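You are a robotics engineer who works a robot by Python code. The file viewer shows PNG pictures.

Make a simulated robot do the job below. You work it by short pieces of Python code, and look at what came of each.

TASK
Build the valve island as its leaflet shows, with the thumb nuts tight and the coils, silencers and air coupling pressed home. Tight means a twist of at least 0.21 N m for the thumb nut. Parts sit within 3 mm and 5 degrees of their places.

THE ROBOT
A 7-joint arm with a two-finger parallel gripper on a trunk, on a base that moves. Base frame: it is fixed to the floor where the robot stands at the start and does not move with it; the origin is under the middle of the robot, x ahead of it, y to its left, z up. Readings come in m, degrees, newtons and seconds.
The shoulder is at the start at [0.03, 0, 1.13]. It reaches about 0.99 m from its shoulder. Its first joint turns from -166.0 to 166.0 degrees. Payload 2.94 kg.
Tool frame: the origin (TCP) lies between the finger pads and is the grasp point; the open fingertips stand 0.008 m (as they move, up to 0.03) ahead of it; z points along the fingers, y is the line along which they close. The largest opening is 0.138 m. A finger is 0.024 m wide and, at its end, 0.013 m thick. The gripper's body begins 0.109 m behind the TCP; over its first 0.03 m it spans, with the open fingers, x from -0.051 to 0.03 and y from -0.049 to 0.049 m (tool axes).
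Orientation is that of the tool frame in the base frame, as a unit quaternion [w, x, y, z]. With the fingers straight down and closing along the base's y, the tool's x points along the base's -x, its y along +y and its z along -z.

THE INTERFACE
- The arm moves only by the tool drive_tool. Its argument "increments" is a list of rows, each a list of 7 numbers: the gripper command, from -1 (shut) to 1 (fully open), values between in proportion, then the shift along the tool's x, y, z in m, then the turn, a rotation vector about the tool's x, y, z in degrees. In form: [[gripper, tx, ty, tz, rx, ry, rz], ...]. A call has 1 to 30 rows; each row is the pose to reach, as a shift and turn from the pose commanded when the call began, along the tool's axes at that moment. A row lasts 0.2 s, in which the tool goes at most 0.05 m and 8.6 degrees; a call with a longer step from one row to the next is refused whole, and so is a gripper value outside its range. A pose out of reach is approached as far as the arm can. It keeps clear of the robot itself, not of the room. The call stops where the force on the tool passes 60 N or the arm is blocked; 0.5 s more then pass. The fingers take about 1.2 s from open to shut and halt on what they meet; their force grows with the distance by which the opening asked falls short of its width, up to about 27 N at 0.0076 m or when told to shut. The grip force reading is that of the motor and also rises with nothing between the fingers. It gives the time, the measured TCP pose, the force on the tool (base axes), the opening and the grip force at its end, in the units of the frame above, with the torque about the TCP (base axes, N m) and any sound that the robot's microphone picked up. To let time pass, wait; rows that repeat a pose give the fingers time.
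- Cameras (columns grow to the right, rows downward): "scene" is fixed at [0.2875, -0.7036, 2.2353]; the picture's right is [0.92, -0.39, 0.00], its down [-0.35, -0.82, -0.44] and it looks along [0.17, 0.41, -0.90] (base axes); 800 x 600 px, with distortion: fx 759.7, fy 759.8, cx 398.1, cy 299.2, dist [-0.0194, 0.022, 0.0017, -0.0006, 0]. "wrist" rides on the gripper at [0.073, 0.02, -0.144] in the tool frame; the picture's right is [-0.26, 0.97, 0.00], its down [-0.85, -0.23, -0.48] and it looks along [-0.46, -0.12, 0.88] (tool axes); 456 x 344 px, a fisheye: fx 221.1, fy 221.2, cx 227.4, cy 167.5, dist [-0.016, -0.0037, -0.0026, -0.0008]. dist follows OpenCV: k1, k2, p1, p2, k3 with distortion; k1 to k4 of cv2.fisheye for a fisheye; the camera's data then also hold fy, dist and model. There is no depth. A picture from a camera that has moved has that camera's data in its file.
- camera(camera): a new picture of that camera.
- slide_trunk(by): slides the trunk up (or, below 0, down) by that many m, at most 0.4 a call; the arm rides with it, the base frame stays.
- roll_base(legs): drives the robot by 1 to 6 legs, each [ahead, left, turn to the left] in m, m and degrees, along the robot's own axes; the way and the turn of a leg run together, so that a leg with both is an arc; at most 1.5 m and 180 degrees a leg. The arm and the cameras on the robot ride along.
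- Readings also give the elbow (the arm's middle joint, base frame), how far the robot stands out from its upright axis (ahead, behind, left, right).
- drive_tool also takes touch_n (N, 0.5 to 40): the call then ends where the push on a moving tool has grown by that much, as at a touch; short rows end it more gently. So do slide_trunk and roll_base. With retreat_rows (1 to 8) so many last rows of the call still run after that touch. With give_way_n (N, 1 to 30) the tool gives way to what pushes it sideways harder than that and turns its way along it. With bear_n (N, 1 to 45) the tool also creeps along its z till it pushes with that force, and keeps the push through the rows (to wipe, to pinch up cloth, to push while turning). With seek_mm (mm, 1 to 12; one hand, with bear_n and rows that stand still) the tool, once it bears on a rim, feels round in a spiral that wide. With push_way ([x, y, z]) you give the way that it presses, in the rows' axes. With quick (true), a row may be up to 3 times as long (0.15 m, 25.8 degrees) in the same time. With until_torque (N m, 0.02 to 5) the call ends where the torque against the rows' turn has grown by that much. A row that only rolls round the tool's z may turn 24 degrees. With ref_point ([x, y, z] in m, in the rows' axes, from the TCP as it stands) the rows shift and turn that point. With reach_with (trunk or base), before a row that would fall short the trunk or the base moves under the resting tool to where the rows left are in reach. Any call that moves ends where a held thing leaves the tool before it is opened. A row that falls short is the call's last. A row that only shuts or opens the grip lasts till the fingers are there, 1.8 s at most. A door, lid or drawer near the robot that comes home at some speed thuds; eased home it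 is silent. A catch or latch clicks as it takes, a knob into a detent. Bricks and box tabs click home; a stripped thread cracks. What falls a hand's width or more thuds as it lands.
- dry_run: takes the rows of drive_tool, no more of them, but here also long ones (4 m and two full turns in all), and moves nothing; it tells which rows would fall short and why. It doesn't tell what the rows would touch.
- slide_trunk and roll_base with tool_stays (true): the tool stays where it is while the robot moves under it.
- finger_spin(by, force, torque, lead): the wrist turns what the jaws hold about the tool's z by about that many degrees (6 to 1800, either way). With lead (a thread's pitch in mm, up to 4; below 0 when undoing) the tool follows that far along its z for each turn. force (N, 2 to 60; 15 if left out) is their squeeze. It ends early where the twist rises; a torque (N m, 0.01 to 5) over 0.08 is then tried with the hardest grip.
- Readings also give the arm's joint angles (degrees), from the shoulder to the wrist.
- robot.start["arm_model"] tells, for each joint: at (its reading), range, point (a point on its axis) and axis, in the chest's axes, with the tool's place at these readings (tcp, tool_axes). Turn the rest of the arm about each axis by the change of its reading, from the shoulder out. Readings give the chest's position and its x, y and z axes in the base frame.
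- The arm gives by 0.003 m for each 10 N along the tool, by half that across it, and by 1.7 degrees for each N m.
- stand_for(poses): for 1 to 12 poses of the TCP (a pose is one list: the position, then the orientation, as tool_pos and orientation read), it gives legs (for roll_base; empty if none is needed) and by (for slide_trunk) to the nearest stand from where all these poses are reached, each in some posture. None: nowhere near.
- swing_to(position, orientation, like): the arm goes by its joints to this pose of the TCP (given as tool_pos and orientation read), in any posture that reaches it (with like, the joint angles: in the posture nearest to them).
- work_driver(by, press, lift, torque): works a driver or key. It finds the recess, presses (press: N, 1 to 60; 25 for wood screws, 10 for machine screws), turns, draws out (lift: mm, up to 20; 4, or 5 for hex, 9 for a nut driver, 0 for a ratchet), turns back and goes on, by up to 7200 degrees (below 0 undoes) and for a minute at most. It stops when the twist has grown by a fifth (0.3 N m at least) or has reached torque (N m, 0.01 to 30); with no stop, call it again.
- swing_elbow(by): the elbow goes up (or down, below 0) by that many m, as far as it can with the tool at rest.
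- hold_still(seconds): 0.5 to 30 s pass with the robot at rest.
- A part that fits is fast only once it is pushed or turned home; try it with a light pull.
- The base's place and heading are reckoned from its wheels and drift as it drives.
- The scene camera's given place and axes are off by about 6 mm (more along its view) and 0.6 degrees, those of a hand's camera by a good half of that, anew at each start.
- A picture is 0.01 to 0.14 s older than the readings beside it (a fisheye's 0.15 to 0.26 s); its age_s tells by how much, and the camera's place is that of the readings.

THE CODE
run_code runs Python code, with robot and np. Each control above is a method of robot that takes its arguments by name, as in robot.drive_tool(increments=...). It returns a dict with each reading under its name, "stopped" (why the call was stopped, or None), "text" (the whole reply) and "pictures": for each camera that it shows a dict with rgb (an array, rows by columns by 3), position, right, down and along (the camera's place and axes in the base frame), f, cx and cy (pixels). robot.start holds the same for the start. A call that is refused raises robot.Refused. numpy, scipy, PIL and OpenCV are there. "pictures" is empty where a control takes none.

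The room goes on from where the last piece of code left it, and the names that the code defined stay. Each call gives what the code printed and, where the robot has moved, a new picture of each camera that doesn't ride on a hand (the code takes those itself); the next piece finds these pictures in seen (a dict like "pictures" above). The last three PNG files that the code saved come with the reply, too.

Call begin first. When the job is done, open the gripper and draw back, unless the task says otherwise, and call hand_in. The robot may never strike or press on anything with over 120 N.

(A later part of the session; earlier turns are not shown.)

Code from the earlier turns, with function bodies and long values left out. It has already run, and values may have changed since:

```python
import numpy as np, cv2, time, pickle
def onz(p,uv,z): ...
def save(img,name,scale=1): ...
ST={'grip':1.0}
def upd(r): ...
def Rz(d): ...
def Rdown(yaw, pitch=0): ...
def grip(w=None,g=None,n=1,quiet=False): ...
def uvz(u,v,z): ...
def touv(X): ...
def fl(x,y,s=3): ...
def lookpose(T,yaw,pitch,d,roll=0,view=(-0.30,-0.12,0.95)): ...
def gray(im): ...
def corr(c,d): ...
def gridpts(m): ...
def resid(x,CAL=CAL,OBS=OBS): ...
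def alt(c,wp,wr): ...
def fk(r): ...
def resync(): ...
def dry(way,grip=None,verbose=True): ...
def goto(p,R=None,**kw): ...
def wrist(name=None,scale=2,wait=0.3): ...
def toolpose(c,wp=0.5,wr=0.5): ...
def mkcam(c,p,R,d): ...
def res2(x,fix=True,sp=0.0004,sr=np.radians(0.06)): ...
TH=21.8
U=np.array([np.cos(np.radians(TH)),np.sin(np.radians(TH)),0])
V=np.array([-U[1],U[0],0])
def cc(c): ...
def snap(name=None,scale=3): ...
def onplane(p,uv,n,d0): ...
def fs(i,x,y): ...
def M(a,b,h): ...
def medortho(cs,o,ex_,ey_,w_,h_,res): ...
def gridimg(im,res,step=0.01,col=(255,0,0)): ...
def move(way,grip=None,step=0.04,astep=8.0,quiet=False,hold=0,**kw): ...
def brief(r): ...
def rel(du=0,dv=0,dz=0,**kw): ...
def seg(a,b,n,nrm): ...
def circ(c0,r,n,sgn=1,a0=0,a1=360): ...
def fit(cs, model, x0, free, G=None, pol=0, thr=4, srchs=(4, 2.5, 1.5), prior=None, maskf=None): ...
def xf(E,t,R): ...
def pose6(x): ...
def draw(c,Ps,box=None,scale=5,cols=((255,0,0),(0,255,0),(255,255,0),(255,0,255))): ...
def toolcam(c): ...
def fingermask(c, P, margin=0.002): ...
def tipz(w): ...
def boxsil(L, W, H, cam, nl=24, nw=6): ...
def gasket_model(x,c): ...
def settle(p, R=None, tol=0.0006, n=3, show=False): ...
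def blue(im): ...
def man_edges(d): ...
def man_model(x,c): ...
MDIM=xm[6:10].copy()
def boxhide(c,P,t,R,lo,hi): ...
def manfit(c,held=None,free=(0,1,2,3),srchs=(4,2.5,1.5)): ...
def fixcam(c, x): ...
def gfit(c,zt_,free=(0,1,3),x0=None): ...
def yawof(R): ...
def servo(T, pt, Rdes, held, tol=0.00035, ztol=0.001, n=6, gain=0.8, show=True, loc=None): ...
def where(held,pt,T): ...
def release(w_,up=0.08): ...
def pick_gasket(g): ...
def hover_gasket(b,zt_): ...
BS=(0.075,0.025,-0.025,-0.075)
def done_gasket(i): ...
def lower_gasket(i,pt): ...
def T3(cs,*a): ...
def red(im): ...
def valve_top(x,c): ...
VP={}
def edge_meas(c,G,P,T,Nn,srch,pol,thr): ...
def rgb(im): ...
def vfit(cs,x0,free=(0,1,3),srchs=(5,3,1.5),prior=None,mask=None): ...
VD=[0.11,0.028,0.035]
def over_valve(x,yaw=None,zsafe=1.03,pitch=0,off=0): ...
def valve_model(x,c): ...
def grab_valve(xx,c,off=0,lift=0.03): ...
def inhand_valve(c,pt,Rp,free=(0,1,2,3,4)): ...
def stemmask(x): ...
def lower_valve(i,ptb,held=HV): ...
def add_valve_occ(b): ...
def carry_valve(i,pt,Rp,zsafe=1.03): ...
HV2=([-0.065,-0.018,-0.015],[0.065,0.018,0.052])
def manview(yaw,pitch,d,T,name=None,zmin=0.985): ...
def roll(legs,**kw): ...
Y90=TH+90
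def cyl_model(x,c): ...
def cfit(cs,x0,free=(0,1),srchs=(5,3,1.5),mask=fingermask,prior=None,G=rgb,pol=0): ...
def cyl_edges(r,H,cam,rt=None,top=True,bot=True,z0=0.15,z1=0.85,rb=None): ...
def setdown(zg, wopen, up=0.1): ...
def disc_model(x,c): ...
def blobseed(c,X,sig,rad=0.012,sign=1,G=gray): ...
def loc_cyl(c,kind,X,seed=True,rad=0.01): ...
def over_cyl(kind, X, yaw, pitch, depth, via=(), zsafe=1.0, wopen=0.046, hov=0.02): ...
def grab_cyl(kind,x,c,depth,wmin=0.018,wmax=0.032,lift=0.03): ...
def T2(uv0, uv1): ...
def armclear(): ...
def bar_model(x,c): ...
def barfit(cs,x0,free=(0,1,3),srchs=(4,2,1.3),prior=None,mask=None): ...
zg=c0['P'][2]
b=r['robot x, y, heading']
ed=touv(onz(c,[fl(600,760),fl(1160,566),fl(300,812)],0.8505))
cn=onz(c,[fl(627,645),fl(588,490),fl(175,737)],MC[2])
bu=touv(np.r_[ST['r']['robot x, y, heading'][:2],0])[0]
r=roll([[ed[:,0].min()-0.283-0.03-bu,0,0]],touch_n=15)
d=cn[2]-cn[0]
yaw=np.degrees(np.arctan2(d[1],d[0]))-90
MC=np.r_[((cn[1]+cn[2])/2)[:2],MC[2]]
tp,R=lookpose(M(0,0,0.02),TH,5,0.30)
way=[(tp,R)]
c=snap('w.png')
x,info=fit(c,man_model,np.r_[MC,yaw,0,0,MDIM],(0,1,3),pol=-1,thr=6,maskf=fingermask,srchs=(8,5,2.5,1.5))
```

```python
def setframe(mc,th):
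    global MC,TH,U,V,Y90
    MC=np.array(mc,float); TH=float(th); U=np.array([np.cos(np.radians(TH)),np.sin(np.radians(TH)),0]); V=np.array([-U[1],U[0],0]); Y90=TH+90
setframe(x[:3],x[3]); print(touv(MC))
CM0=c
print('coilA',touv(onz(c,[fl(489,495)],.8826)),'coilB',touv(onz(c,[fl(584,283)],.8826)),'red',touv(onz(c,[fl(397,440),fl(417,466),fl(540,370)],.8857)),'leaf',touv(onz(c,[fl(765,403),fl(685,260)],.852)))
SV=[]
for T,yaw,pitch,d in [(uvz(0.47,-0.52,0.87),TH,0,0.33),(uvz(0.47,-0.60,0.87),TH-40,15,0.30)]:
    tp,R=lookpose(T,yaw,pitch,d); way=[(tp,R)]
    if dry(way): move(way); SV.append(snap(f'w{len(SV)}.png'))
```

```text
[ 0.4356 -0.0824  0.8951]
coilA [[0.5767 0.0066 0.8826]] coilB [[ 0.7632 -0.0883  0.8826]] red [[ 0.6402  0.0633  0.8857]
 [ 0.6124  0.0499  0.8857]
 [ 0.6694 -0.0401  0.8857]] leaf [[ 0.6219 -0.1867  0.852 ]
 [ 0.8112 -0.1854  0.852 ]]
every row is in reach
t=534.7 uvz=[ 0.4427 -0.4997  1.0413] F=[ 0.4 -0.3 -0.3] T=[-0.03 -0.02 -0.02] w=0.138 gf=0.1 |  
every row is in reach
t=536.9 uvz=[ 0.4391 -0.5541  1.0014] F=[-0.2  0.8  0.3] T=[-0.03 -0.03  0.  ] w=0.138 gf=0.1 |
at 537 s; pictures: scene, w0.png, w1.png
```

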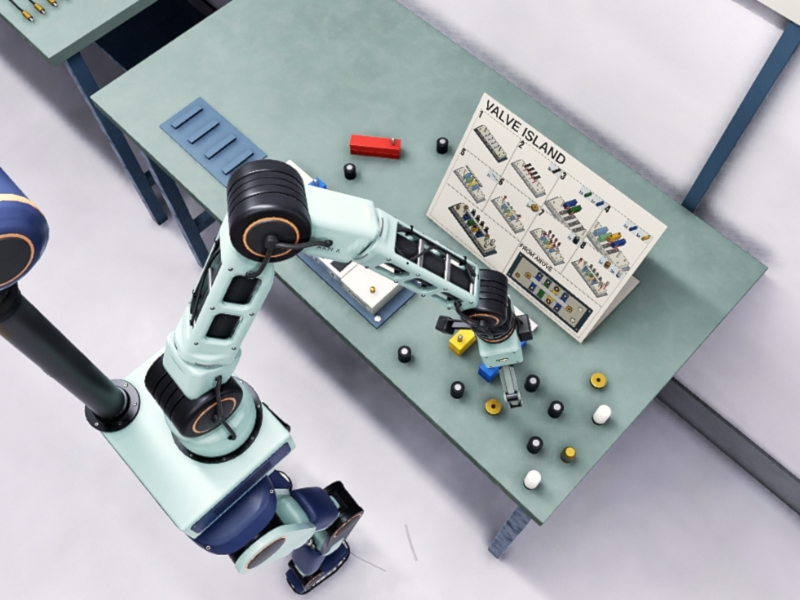

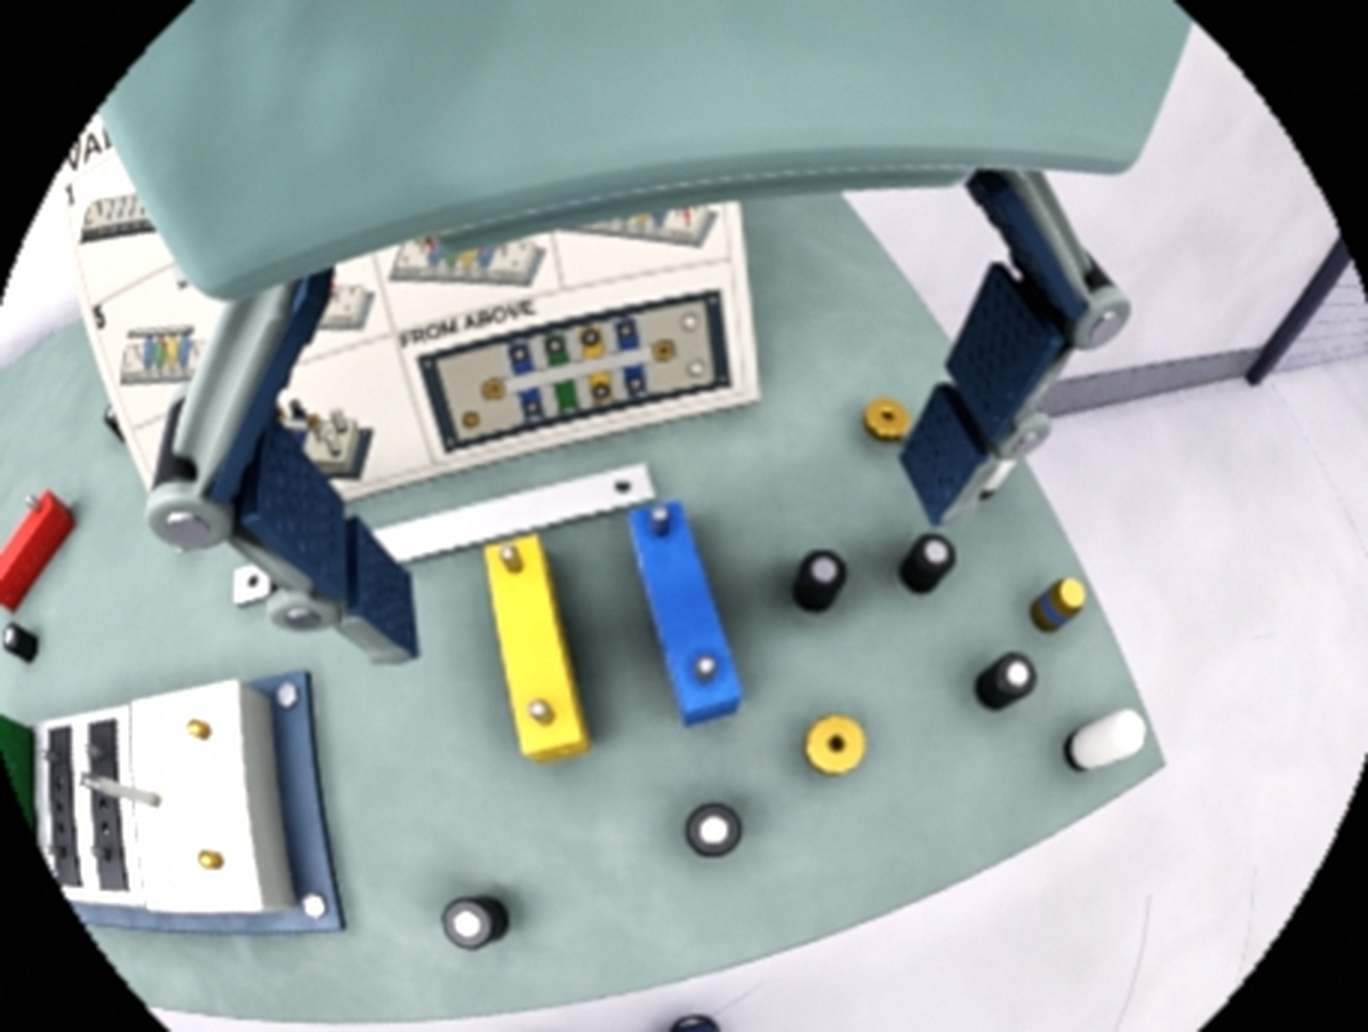

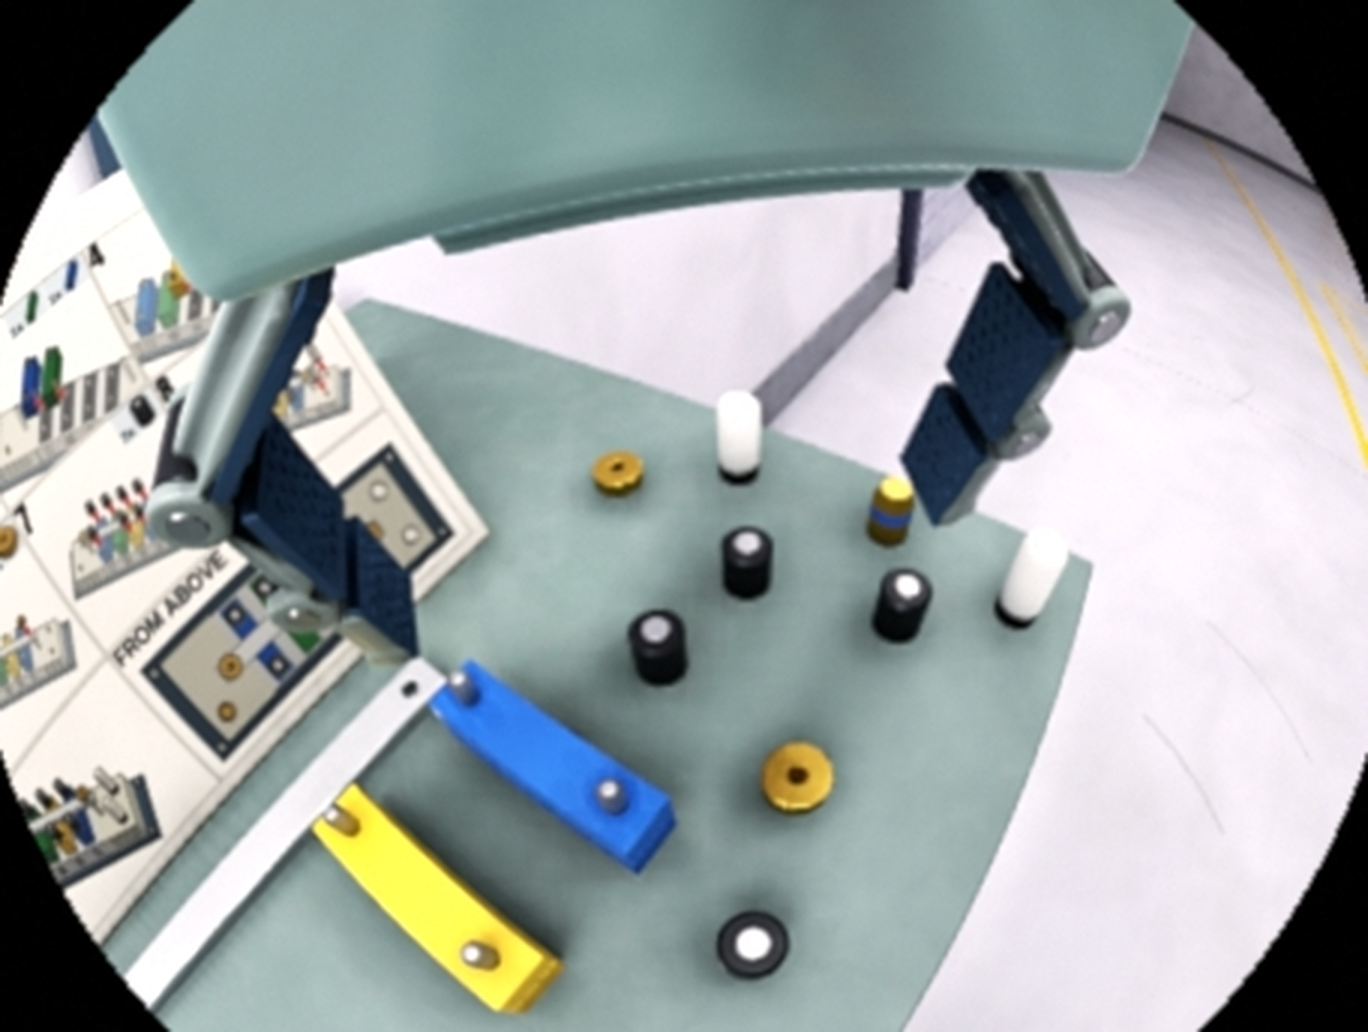

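```python
PP={}
for k,a,b in [('D',(712,829),(753,943)),('G',(825,570),(656,628)),('E',(935,552),(747,542)),('F',(1016,674),(907,586)),('nut1',(836,743),(797,775)),('nut2',(887,415),(618,467)),('coupl',(1070,594),(896,488)),('sil1',(1128,727),(1047,545))]:
    print(k,end=' '); PP[k]=T3(SV,a,b)
PP['C']=onz(SV[0],[fl(465,923)],.8826)[0]; PP['sil2']=onz(SV[1],[fl(738,401)],.9055)[0]
PP['A']=onz(CM0,[fl(489,495)],.8826)[0]; PP['B']=onz(CM0,[fl(584,283)],.8826)[0]
print(touv(PP['C']),touv(PP['sil2']))
for k,a,b in [('yellow',(506,553),(541,709)),('blue2',(659,515),(706,666))]:
    p1,p2=onz(SV[0],[fl(*a),fl(*b)],0.9025); d=p1-p2
    x,info=vfit(SV,np.r_[((p1+p2)/2)[:2],0.8857,np.degrees(np.arctan2(d[1],d[0])),0,0,VD],[0,1,2,3],srchs=(3,1.5)); VP[k]=x; print(k,touv(x[:3]),x[3]-TH,info['n'],info['mad'])
h1,h2=onz(SV[0],[fl(252,581),fl(622,486)],0.8585); BAR0=(h1+h2)/2; print(touv(BAR0),touv(h1-h2))
xx,c=over_valve(VP['yellow'],zsafe=1.02)
pt,Rp,c0=grab_valve(xx,c)
ptb,Rdes=carry_valve(2,pt,Rp)
```

```text
D [ 0.3781 -0.4978  0.8879] [0.43 0.56]
G [ 0.4867 -0.5912  0.8789] [0.03 0.04]
E [ 0.4781 -0.6538  0.8813] [0.13 0.14]
F [ 0.3997 -0.6681  0.8831] [0.18 0.21]
nut1 [ 0.4015 -0.5696  0.8636] [0.21 0.25]
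nut2 [ 0.5823 -0.6782  0.8627] [0.37 0.4 ]
coupl [ 0.4275 -0.718   0.8906] [0.19 0.21]
sil1 [ 0.3469 -0.704   0.9086] [0.79 0.85]
[ 0.3601 -0.3777  0.8826] [ 0.5239 -0.7208  0.9055]
yellow [ 0.4875 -0.4378  0.8882] 0.34991729614677425 149 0.1495124381442794
blue2 [ 0.4874 -0.513   0.8921] 0.15858911971997358 148 0.4216869353334787
[ 0.5771 -0.3809  0.8585] [-0.0001  0.2451  0.    ]
valve [ 0.4893 -0.4375  0.8855] 0.22934492066389467 in tool [-4.0583  0.9848 61.0374] 72 0.3841608136333461
t=543.8 uvz=[ 0.4918 -0.4381  0.8941] F=[-0.7  0.4  0.4] T=[-0.06  0.01  0.  ] w=0.0497 gf=0.0 |  
t=544.5 uvz=[ 0.4918 -0.438   0.8941] F=[1.2 0.3 0.3] T=[-0.02  0.03  0.06] w=0.028 gf=26.8 | mean force: [0.28, 0.21, -0.01] 
on table: pt [ 2.2573 -0.1342  9.1183] [-0.0117 -0.1471 -0.0631] 44 0.15600231713032392
t=546.5 uvz=[ 0.4926 -0.4375  0.9238] F=[-0.6  0.1 -2.9] T=[-0.04 -0.    0.01] w=0.028 gf=26.9 |  
in hand: pt [ 2.3555 -0.0307  9.1186] [-0.0119 -0.147   0.1503] 45 0.12201294281990502
t=551.9 uvz=[ 0.4406 -0.1074  0.9808] F=[ 0.3  0.1 -2.9] T=[-0.01 -0.01  0.  ] w=0.028 gf=26.9 |  
in hand: pt [2.4434 0.0803 9.119 ] [-0.0116 -0.147   0.0564] 39 0.11390078682437053
at 552 s; pictures: scene, o0.png, w.png, o1.png
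```

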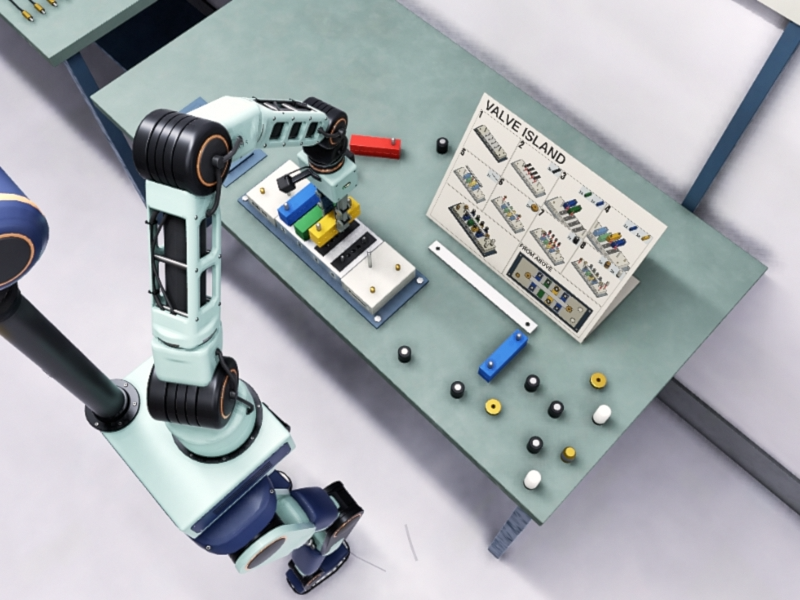

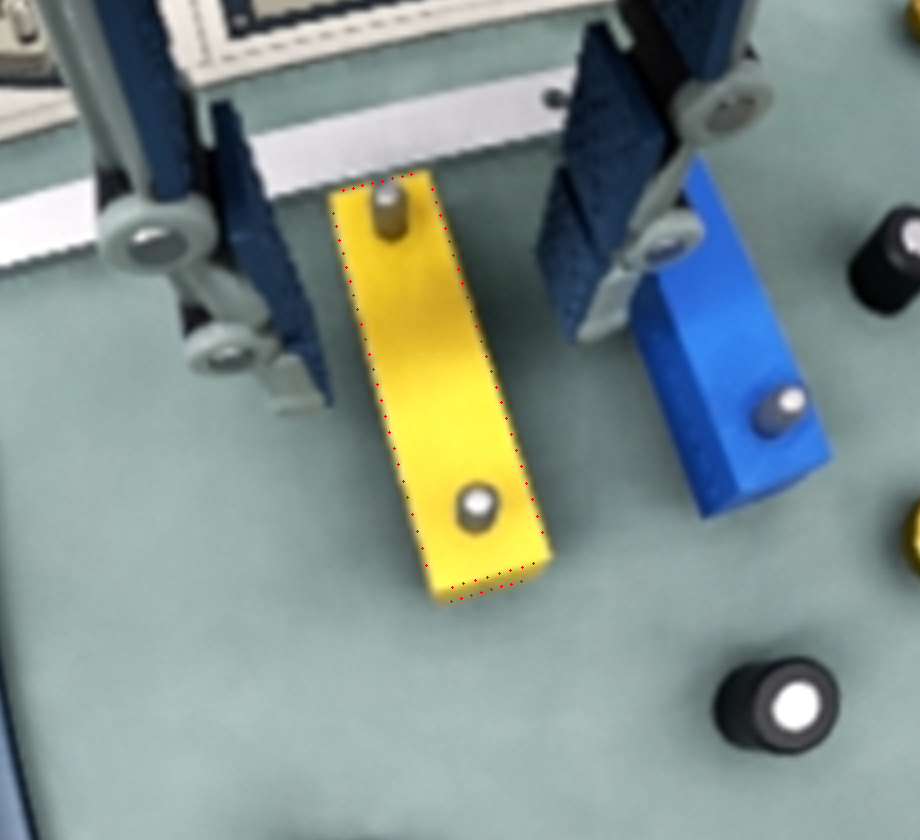

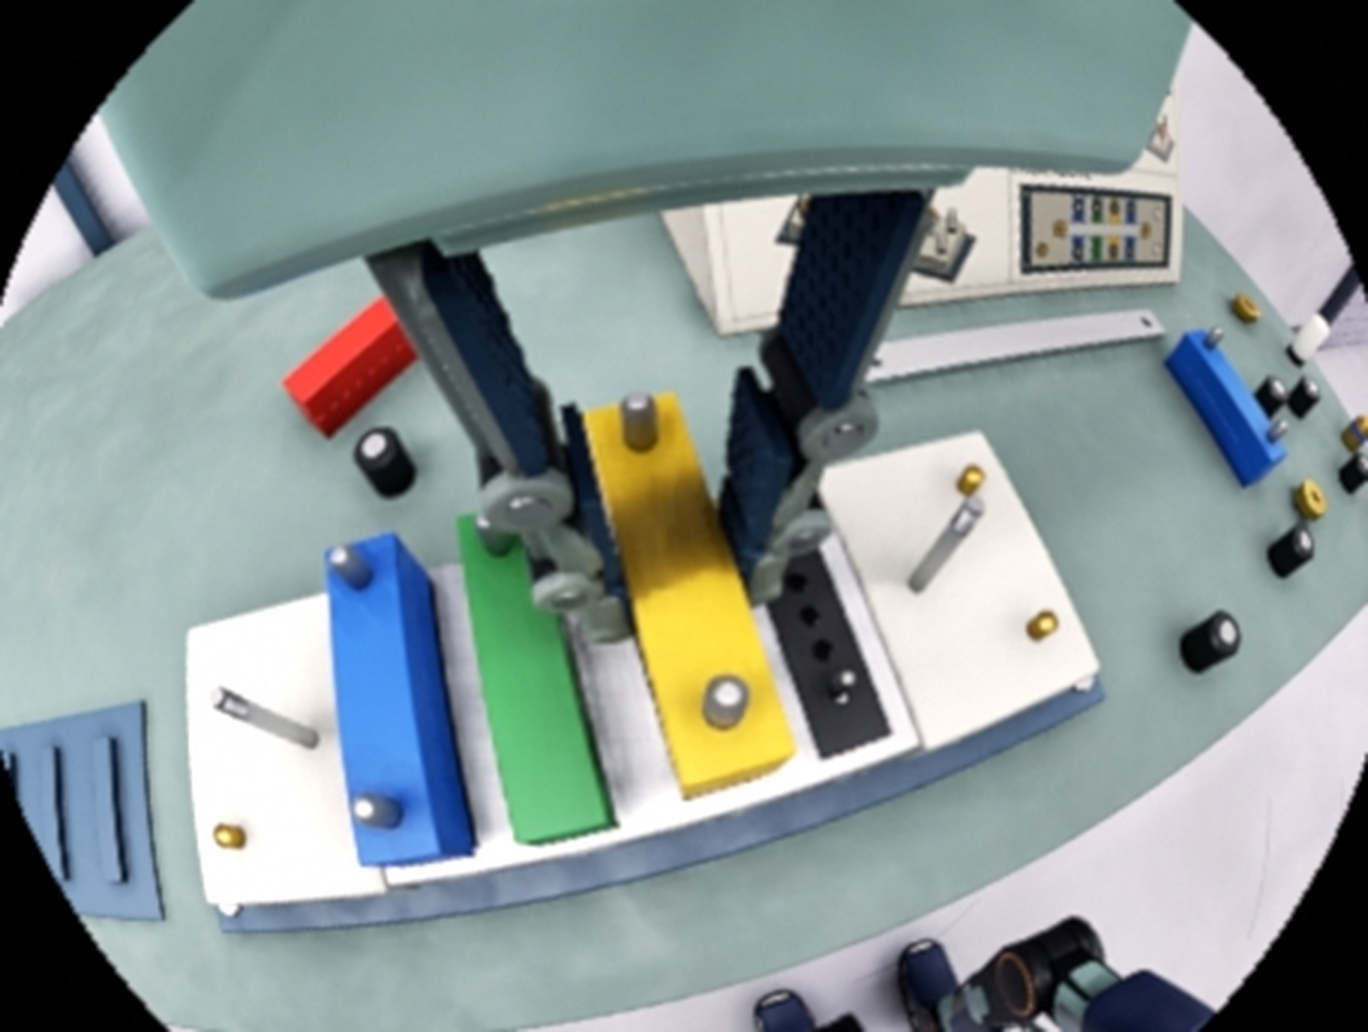

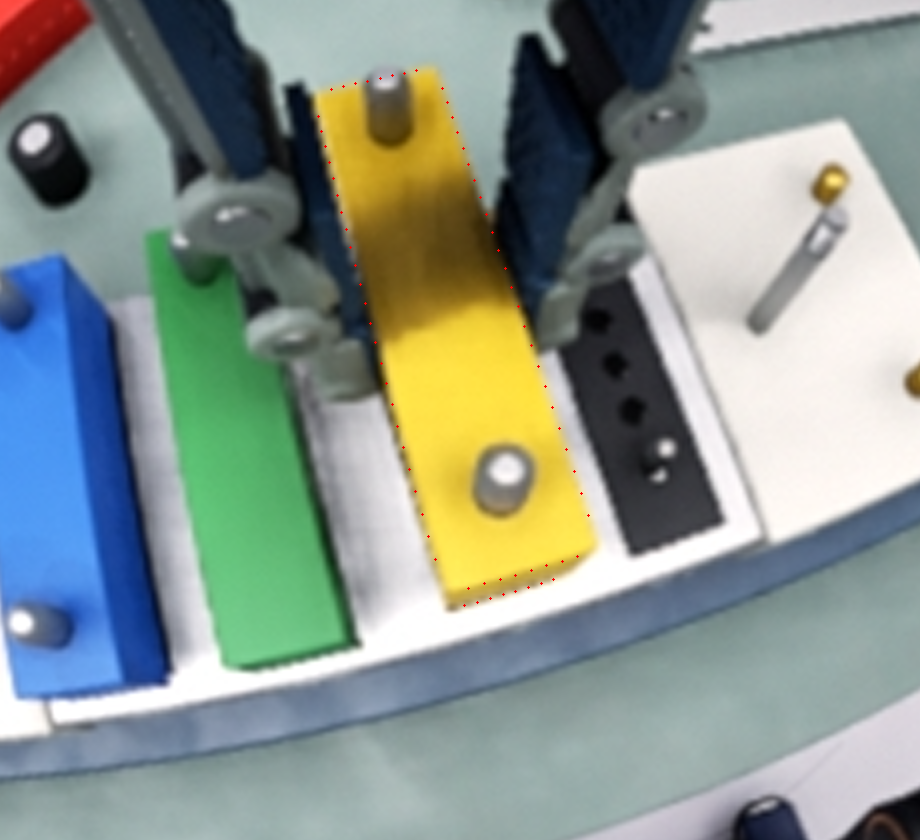

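```python
cf=servo(M(0,BS[2],0.025),ptb,Rdes,HV2,tol=0.0005,ztol=0.002)
def lower_valve(i,ptb,held=HV2):
    b=BS[i]; h=25
    for k in range(3):
        r=rel(dz=-(h+1)/1000,step=0.001,touch_n=7)
        cf,d=where(held,ptb,M(0,b,0)); h=d[2]
        if h<6.5: break
        rel(-d[0]/1000,-d[1]/1000,0,quiet=True)
    save(cf['rgb'][::-1,::-1],'w.png',3)
    return h
h=lower_valve(2,ptb)
```

```text
e [ -1.27   0.37 -16.62] rot [-0.02 -0.1   0.36] fit [ 1.4 -0.1 -0.3] 91 0.14
 e [-1.24  0.89 -3.3 ] rot [-0.03 -0.06 -0.15] fit [ 1.6  0.  -0. ] 91 0.1
 e [ 0.07 -0.56 -0.52] rot [-0.05 -0.12 -0.15] fit [ 1.5  0.4 -0.2] 92 0.13
 e [ 0.62  0.22 -0.61] rot [-0.07 -0.07 -0.15] fit [ 1.9  0.2 -0.4] 90 0.08
 e [0.54 0.04 0.16] rot [-0.02 -0.04 -0.15] fit [ 1.6 -0.3 -0.7] 91 0.09
 e [ 0.57 -0.09 -0.09] rot [-0.02 -0.04 -0.13] fit [ 1.6 -0.5 -0.9] 92 0.13
t=563.1 uvz=[ 0.4397 -0.1081  0.9433] F=[ 2.9  1.4 -1.9] T=[ 0.05 -0.11 -0.01] w=0.028 gf=26.9 | stopped in row 25: TOUCH 
 part-target mm [-0.23  0.11  5.24] yaw 0.02 F [ 3.9  1.  -2.3] 88
at 564 s; pictures: scene, w.png
```

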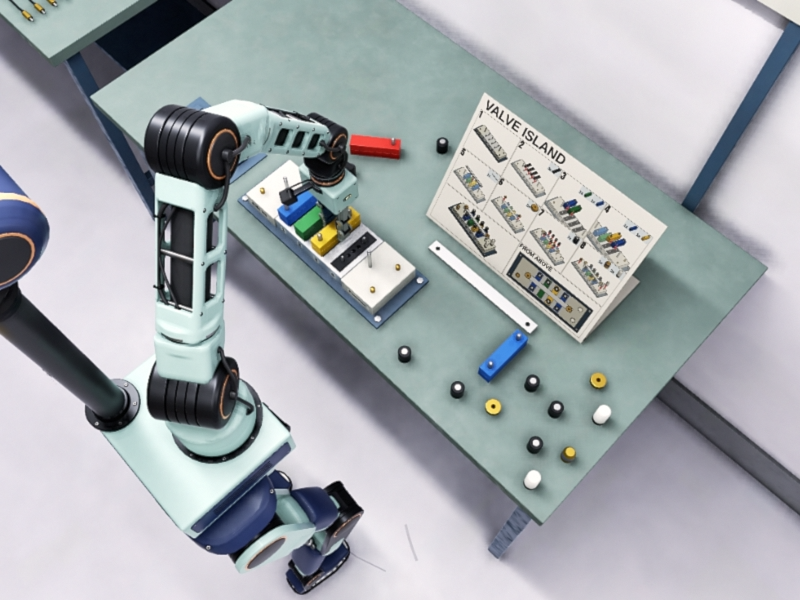

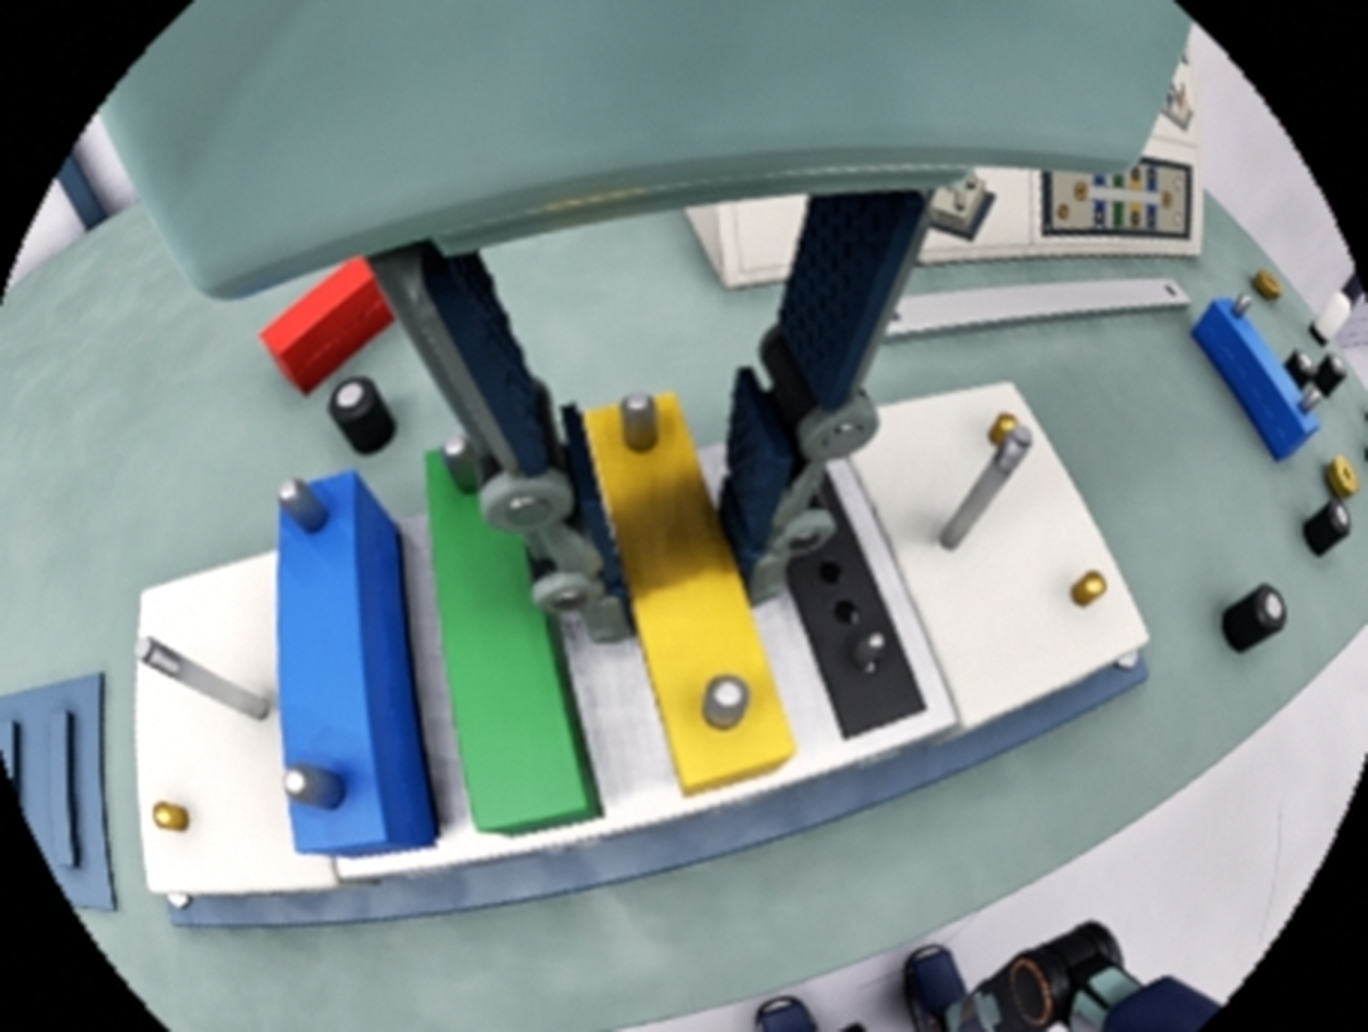

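```python
rel(0.0007,0.0002,0,quiet=True); rel(dz=-0.006,step=0.001,touch_n=8)
release(0.033,0.10); add_valve_occ(BS[2]); setframe(MC+0.0013*U,TH)
xx,c=over_valve(VP['blue2'],zsafe=1.03)
pt,Rp,c0=grab_valve(xx,c)
ptb,Rdes=carry_valve(3,pt,Rp)
cf=servo(M(0,BS[3],0.025),ptb,Rdes,HV2,tol=0.0005,ztol=0.002)
```

```text
t=565.7 uvz=[ 0.4397 -0.108   0.9432] F=[ 1.  -0.7  0.8] T=[-0.01 -0.09  0.03] w=0.028 gf=26.3 | stopped in row 6: TOUCH 
valve [ 0.4875 -0.5154  0.8855] -0.18244821954027657 in tool [-0.8227 -1.2235 53.3459] 57 0.35741084744064344
t=575.2 uvz=[ 0.4884 -0.5154  0.9014] F=[-0.1 -0.1  0.2] T=[-0.02  0.04  0.  ] w=0.0496 gf=0.0 |  
t=576.0 uvz=[ 0.4882 -0.515   0.9015] F=[ 0.6  0.4 -0.7] T=[-0.02  0.03 -0.03] w=0.0281 gf=27.0 | mean force: [-0.07, 0.36, 0.06] 
on table: pt [ 1.8522 -0.0841 15.278 ] [-0.014  -0.1287 -0.3243] 40 0.37480433848394656
t=578.1 uvz=[ 0.4888 -0.5164  0.9312] F=[-0.2  0.4 -1.9] T=[0.   0.   0.03] w=0.0281 gf=26.9 |  
in hand: pt [ 1.6747  0.1311 15.2776] [-0.0144 -0.1286 -0.0328] 34 0.15656839406772224
t=583.6 uvz=[ 0.4415 -0.1587  0.9856] F=[-0.3 -0.1 -2.6] T=[ 0.03 -0.    0.  ] w=0.0281 gf=26.8 |  
in hand: pt [ 1.8772  0.076  15.278 ] [-0.0144 -0.1286 -0.0341] 28 0.04954930327228978
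 e [ -2.5   -0.28 -15.01] rot [0.01 0.03 0.06] fit [ 0.  -0.6 -0.2] 84 0.11
 e [-0.08  0.44 -2.71] rot [-0.04  0.06  0.02] fit [ 0.3  0.3 -0.5] 79 0.11
 e [-0.13  0.41 -0.75] rot [-0.01  0.04  0.04] fit [ 0.4 -0.3 -0.5] 81 0.09
at 587 s; pictures: scene, o0.png, w.png, o1.png
```

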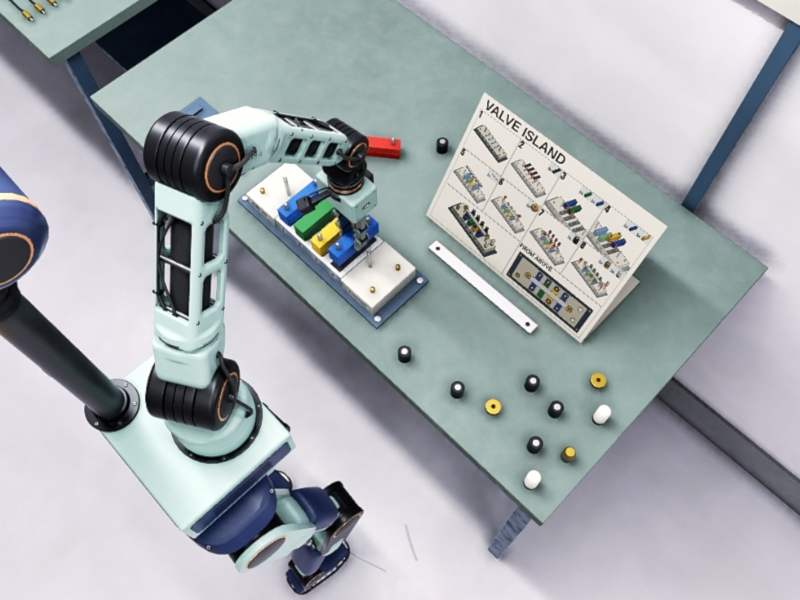

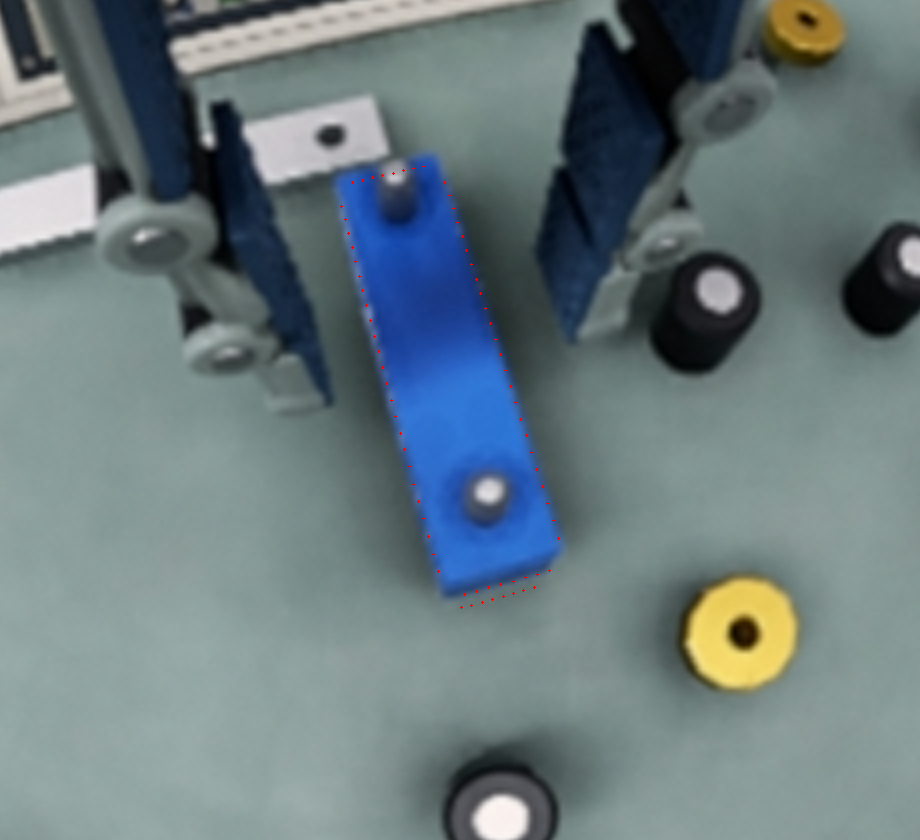

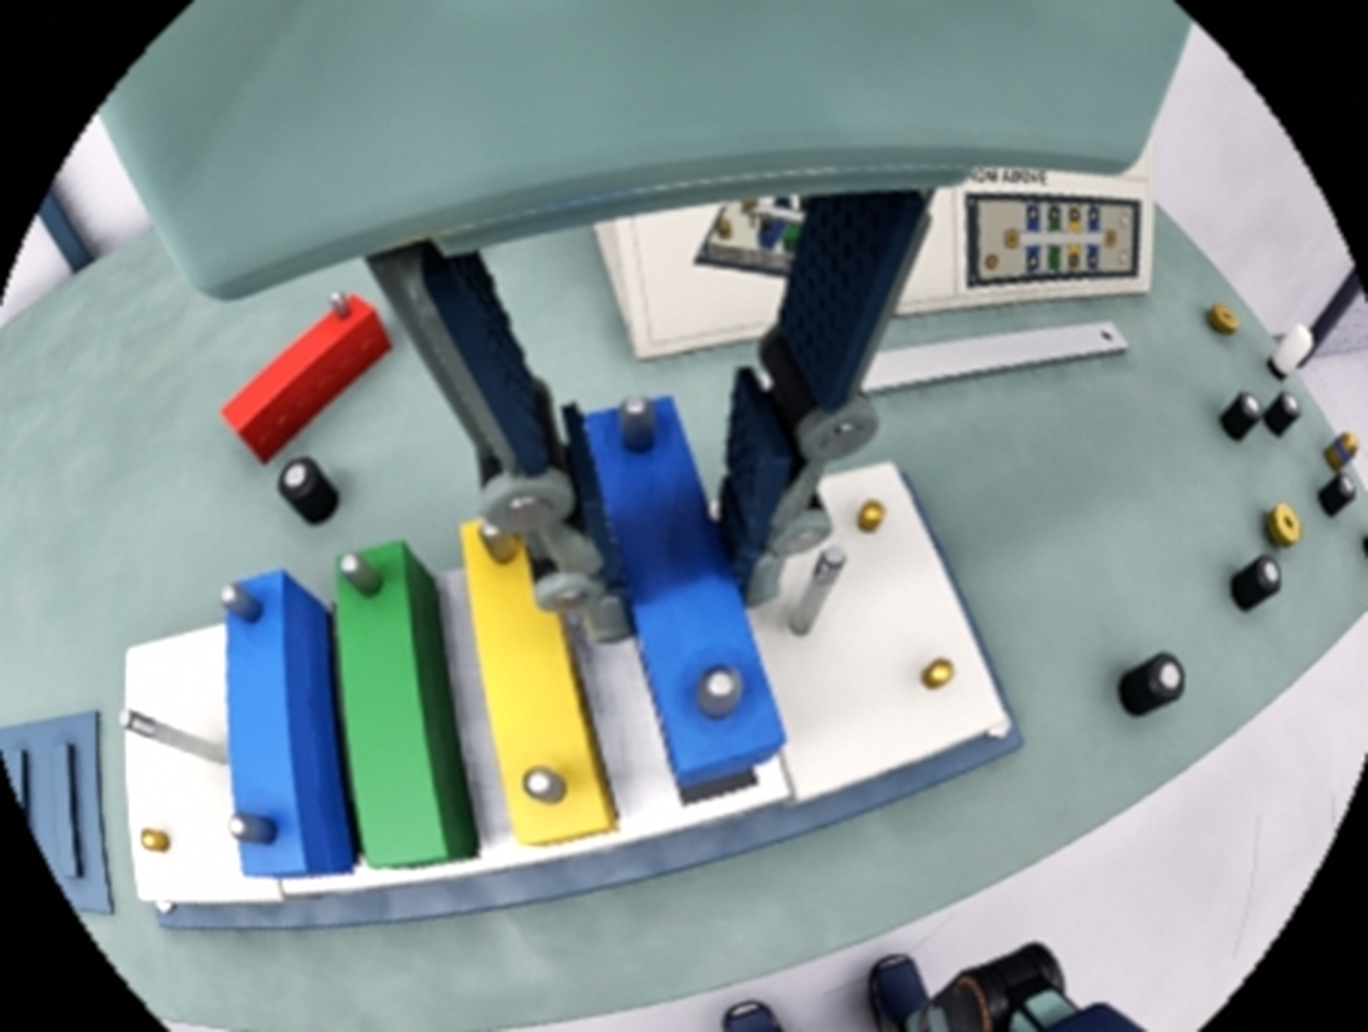

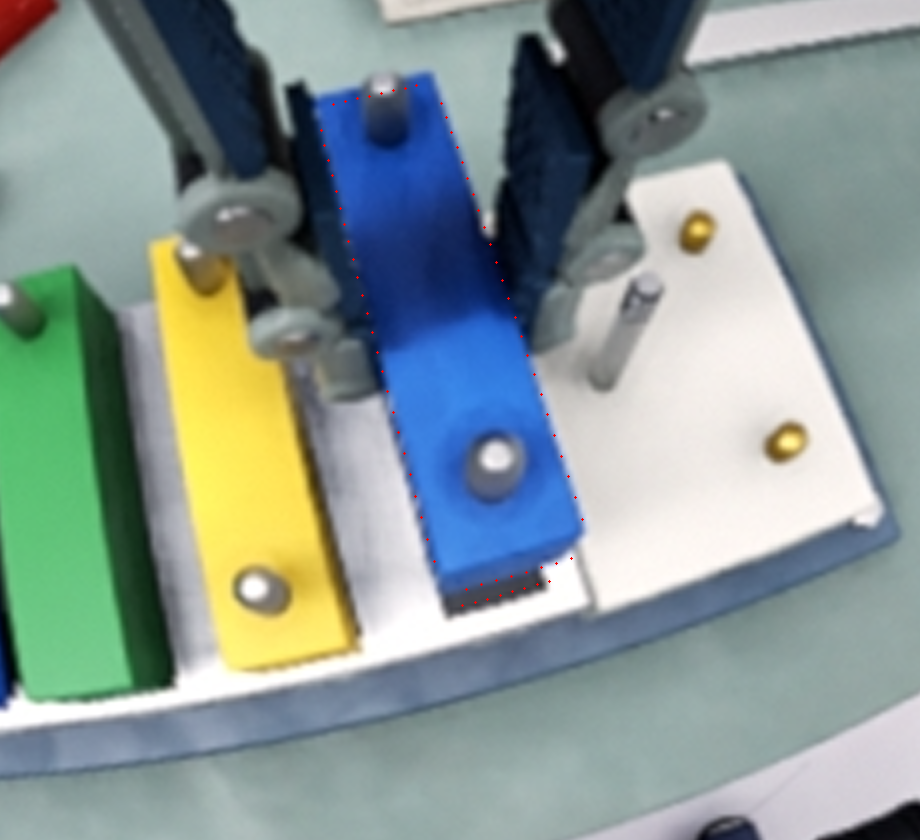

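```python
for dx in (-0.003,-0.0015,0):
    p_,R_=inhand_valve(c0,np.array([dx,0,0.0153]),Rp,free=(0,1,3))
pt2,Rp2=inhand_valve(cf,np.array([-0.0015,0,0.0153]),Rp,free=(0,1,3))
ptb=pt2+Rp2@[0,0,-0.035]; print(ptb)
cf=servo(M(0,BS[3],0.025),ptb,Rdes,HV2,tol=0.0005,ztol=0.002)
```

```text
in hand: pt [-1.7679 -0.0427 15.3028] [-0.0142 -0.1286 -0.139 ] 43 0.24281523508535646
in hand: pt [-1.7687 -0.0426 15.2994] [-0.0142 -0.1286 -0.1404] 43 0.24284657137751112
in hand: pt [-1.7688 -0.0507 15.296 ] [-0.0142 -0.1286 -0.1459] 43 0.2458234615528811
in hand: pt [-1.8842  0.0238 15.2994] [-0.0142 -0.1286  0.0709] 37 0.16798609590463198
[-0.002   0.      0.0503]
 e [-3.83  0.28 -1.15] rot [-0.01  0.04  0.03] fit [ 0.4 -0.5 -0.9] 80 0.12
 e [-0.56 -0.25 -0.02] rot [-0.01  0.    0.03] fit [-0.2 -0.7 -0.9] 80 0.12
 e [-0.13  0.67  0.53] rot [-0.01  0.02  0.04] fit [-0.2 -0.3 -0.3] 80 0.08
 e [-0.09  0.55  0.68] rot [-0.01  0.02  0.03] fit [-0.3 -0.4 -0.1] 80 0.1
 e [-0.22  0.51 -0.51] rot [-0.03  0.03  0.02] fit [-0.2  0.1  0.2] 80 0.09
 e [ 0.55 -0.43  0.09] rot [ 0.01 -0.01  0.03] fit [ 0.7 -0.2 -0. ] 79 0.11
at 592 s; pictures: scene, o1.png
```

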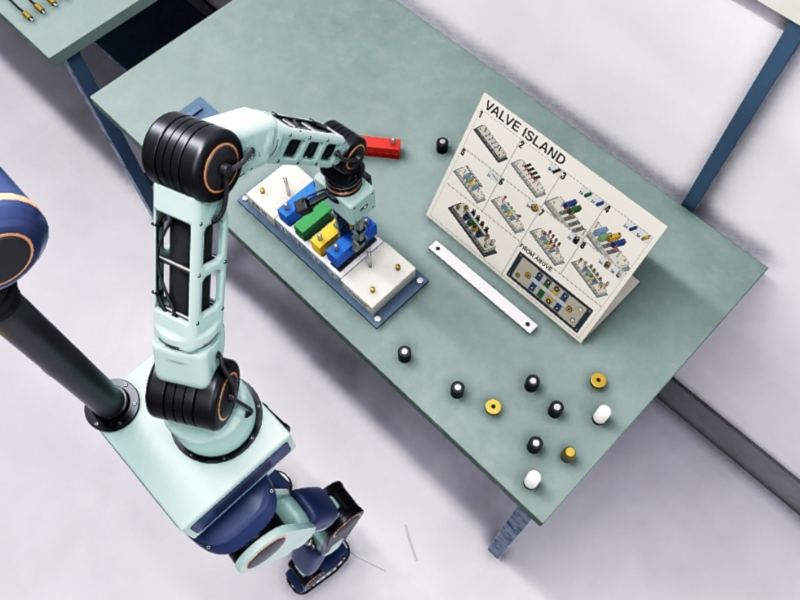

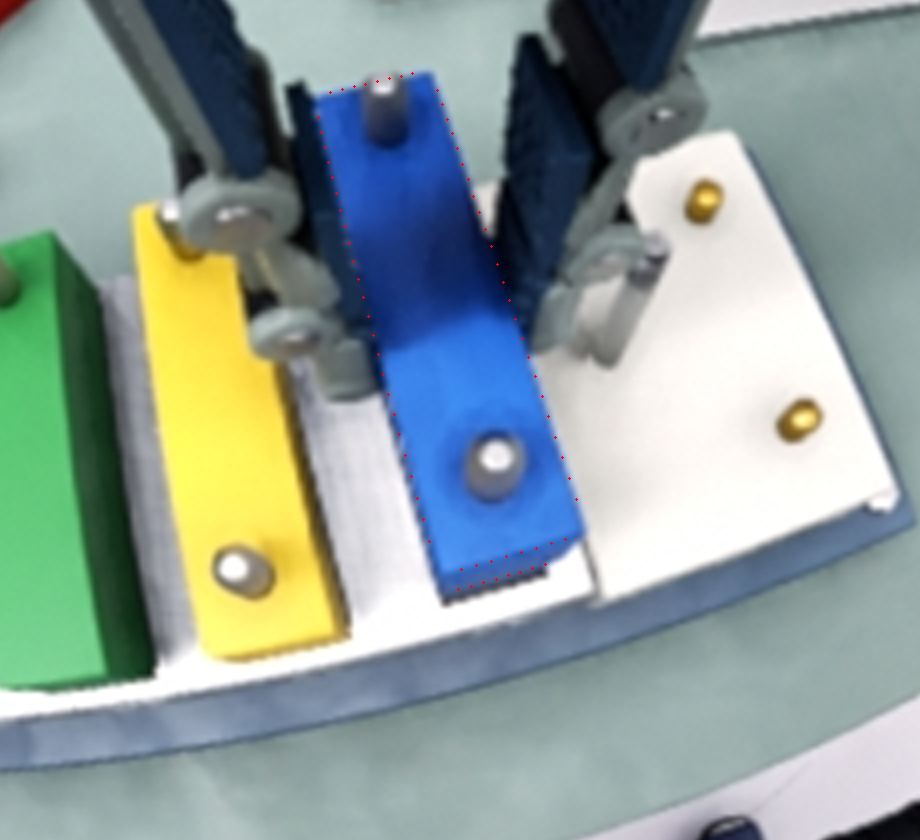

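```python
h=lower_valve(3,ptb)
assert h<6.5
release(0.033,0.10); add_valve_occ(BS[3])
grip(g=1,quiet=True)
CK=[manview(TH,10,0.28,M(0,0,0.02)),manview(TH+60,30,0.30,M(0,0,0.02),'w0.png'),manview(TH-60,30,0.30,M(0,0,0.02),'w1.png')]; CK=[c for c in CK if c is not None]
VX=[]
for b in BS:
    def mk(c,P,b=b):
        v=np.ones(len(P),bool)
        for b2 in BS:
            if b2!=b: v&=~boxhide(c,P,MC,Rz(TH),[-0.057,b2-0.0155,0],[0.057,b2+0.0155,0.041])
        return v
    x,info=vfit(CK,np.r_[M(0,b,0.0395),TH,0,0,VD],(0,1,2,3,4),srchs=(2,1.2),mask=mk); print(touv(x[:3]-M(0,b,0))*1000,x[3]-TH,x[4],info['n'],info['mad']); VX.append(x)
```

```text
t=598.0 uvz=[ 0.436  -0.1567  0.9506] F=[ 3.2 -0.7 -1.8] T=[-0.01 -0.06  0.01] w=0.0281 gf=27.2 | stopped in row 27: TOUCH 
 part-target mm [0.13 0.29 4.53] yaw -0.04 F [ 3.2 -0.3 -2.1] 74
manfit [-0.5 -0.6 -1.4] 23.19 89 0.07
manfit [-0.2 -1.6 -1. ] 23.24 94 0.07
manfit [ 0.4 -0.8 -1.3] 23.1 74 0.11
[ 1.2705  0.5285 39.922 ] -0.04050382365518601 0.2006611102965634 204 0.2173503971065991
[ 0.262  -0.2189 40.2812] -0.07171282209630192 -0.14255637361854262 192 0.22181726697378665
[-0.1833  0.2779 40.6443] 0.22093032405697954 -0.08316800191284618 210 0.19901184090012614
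[ 0.0383  1.1581 40.2461] -0.05928957851398664 -0.011770853637666537 205 0.21703786707154032
at 611 s; pictures: scene, w.png, w0.png, w1.png
```

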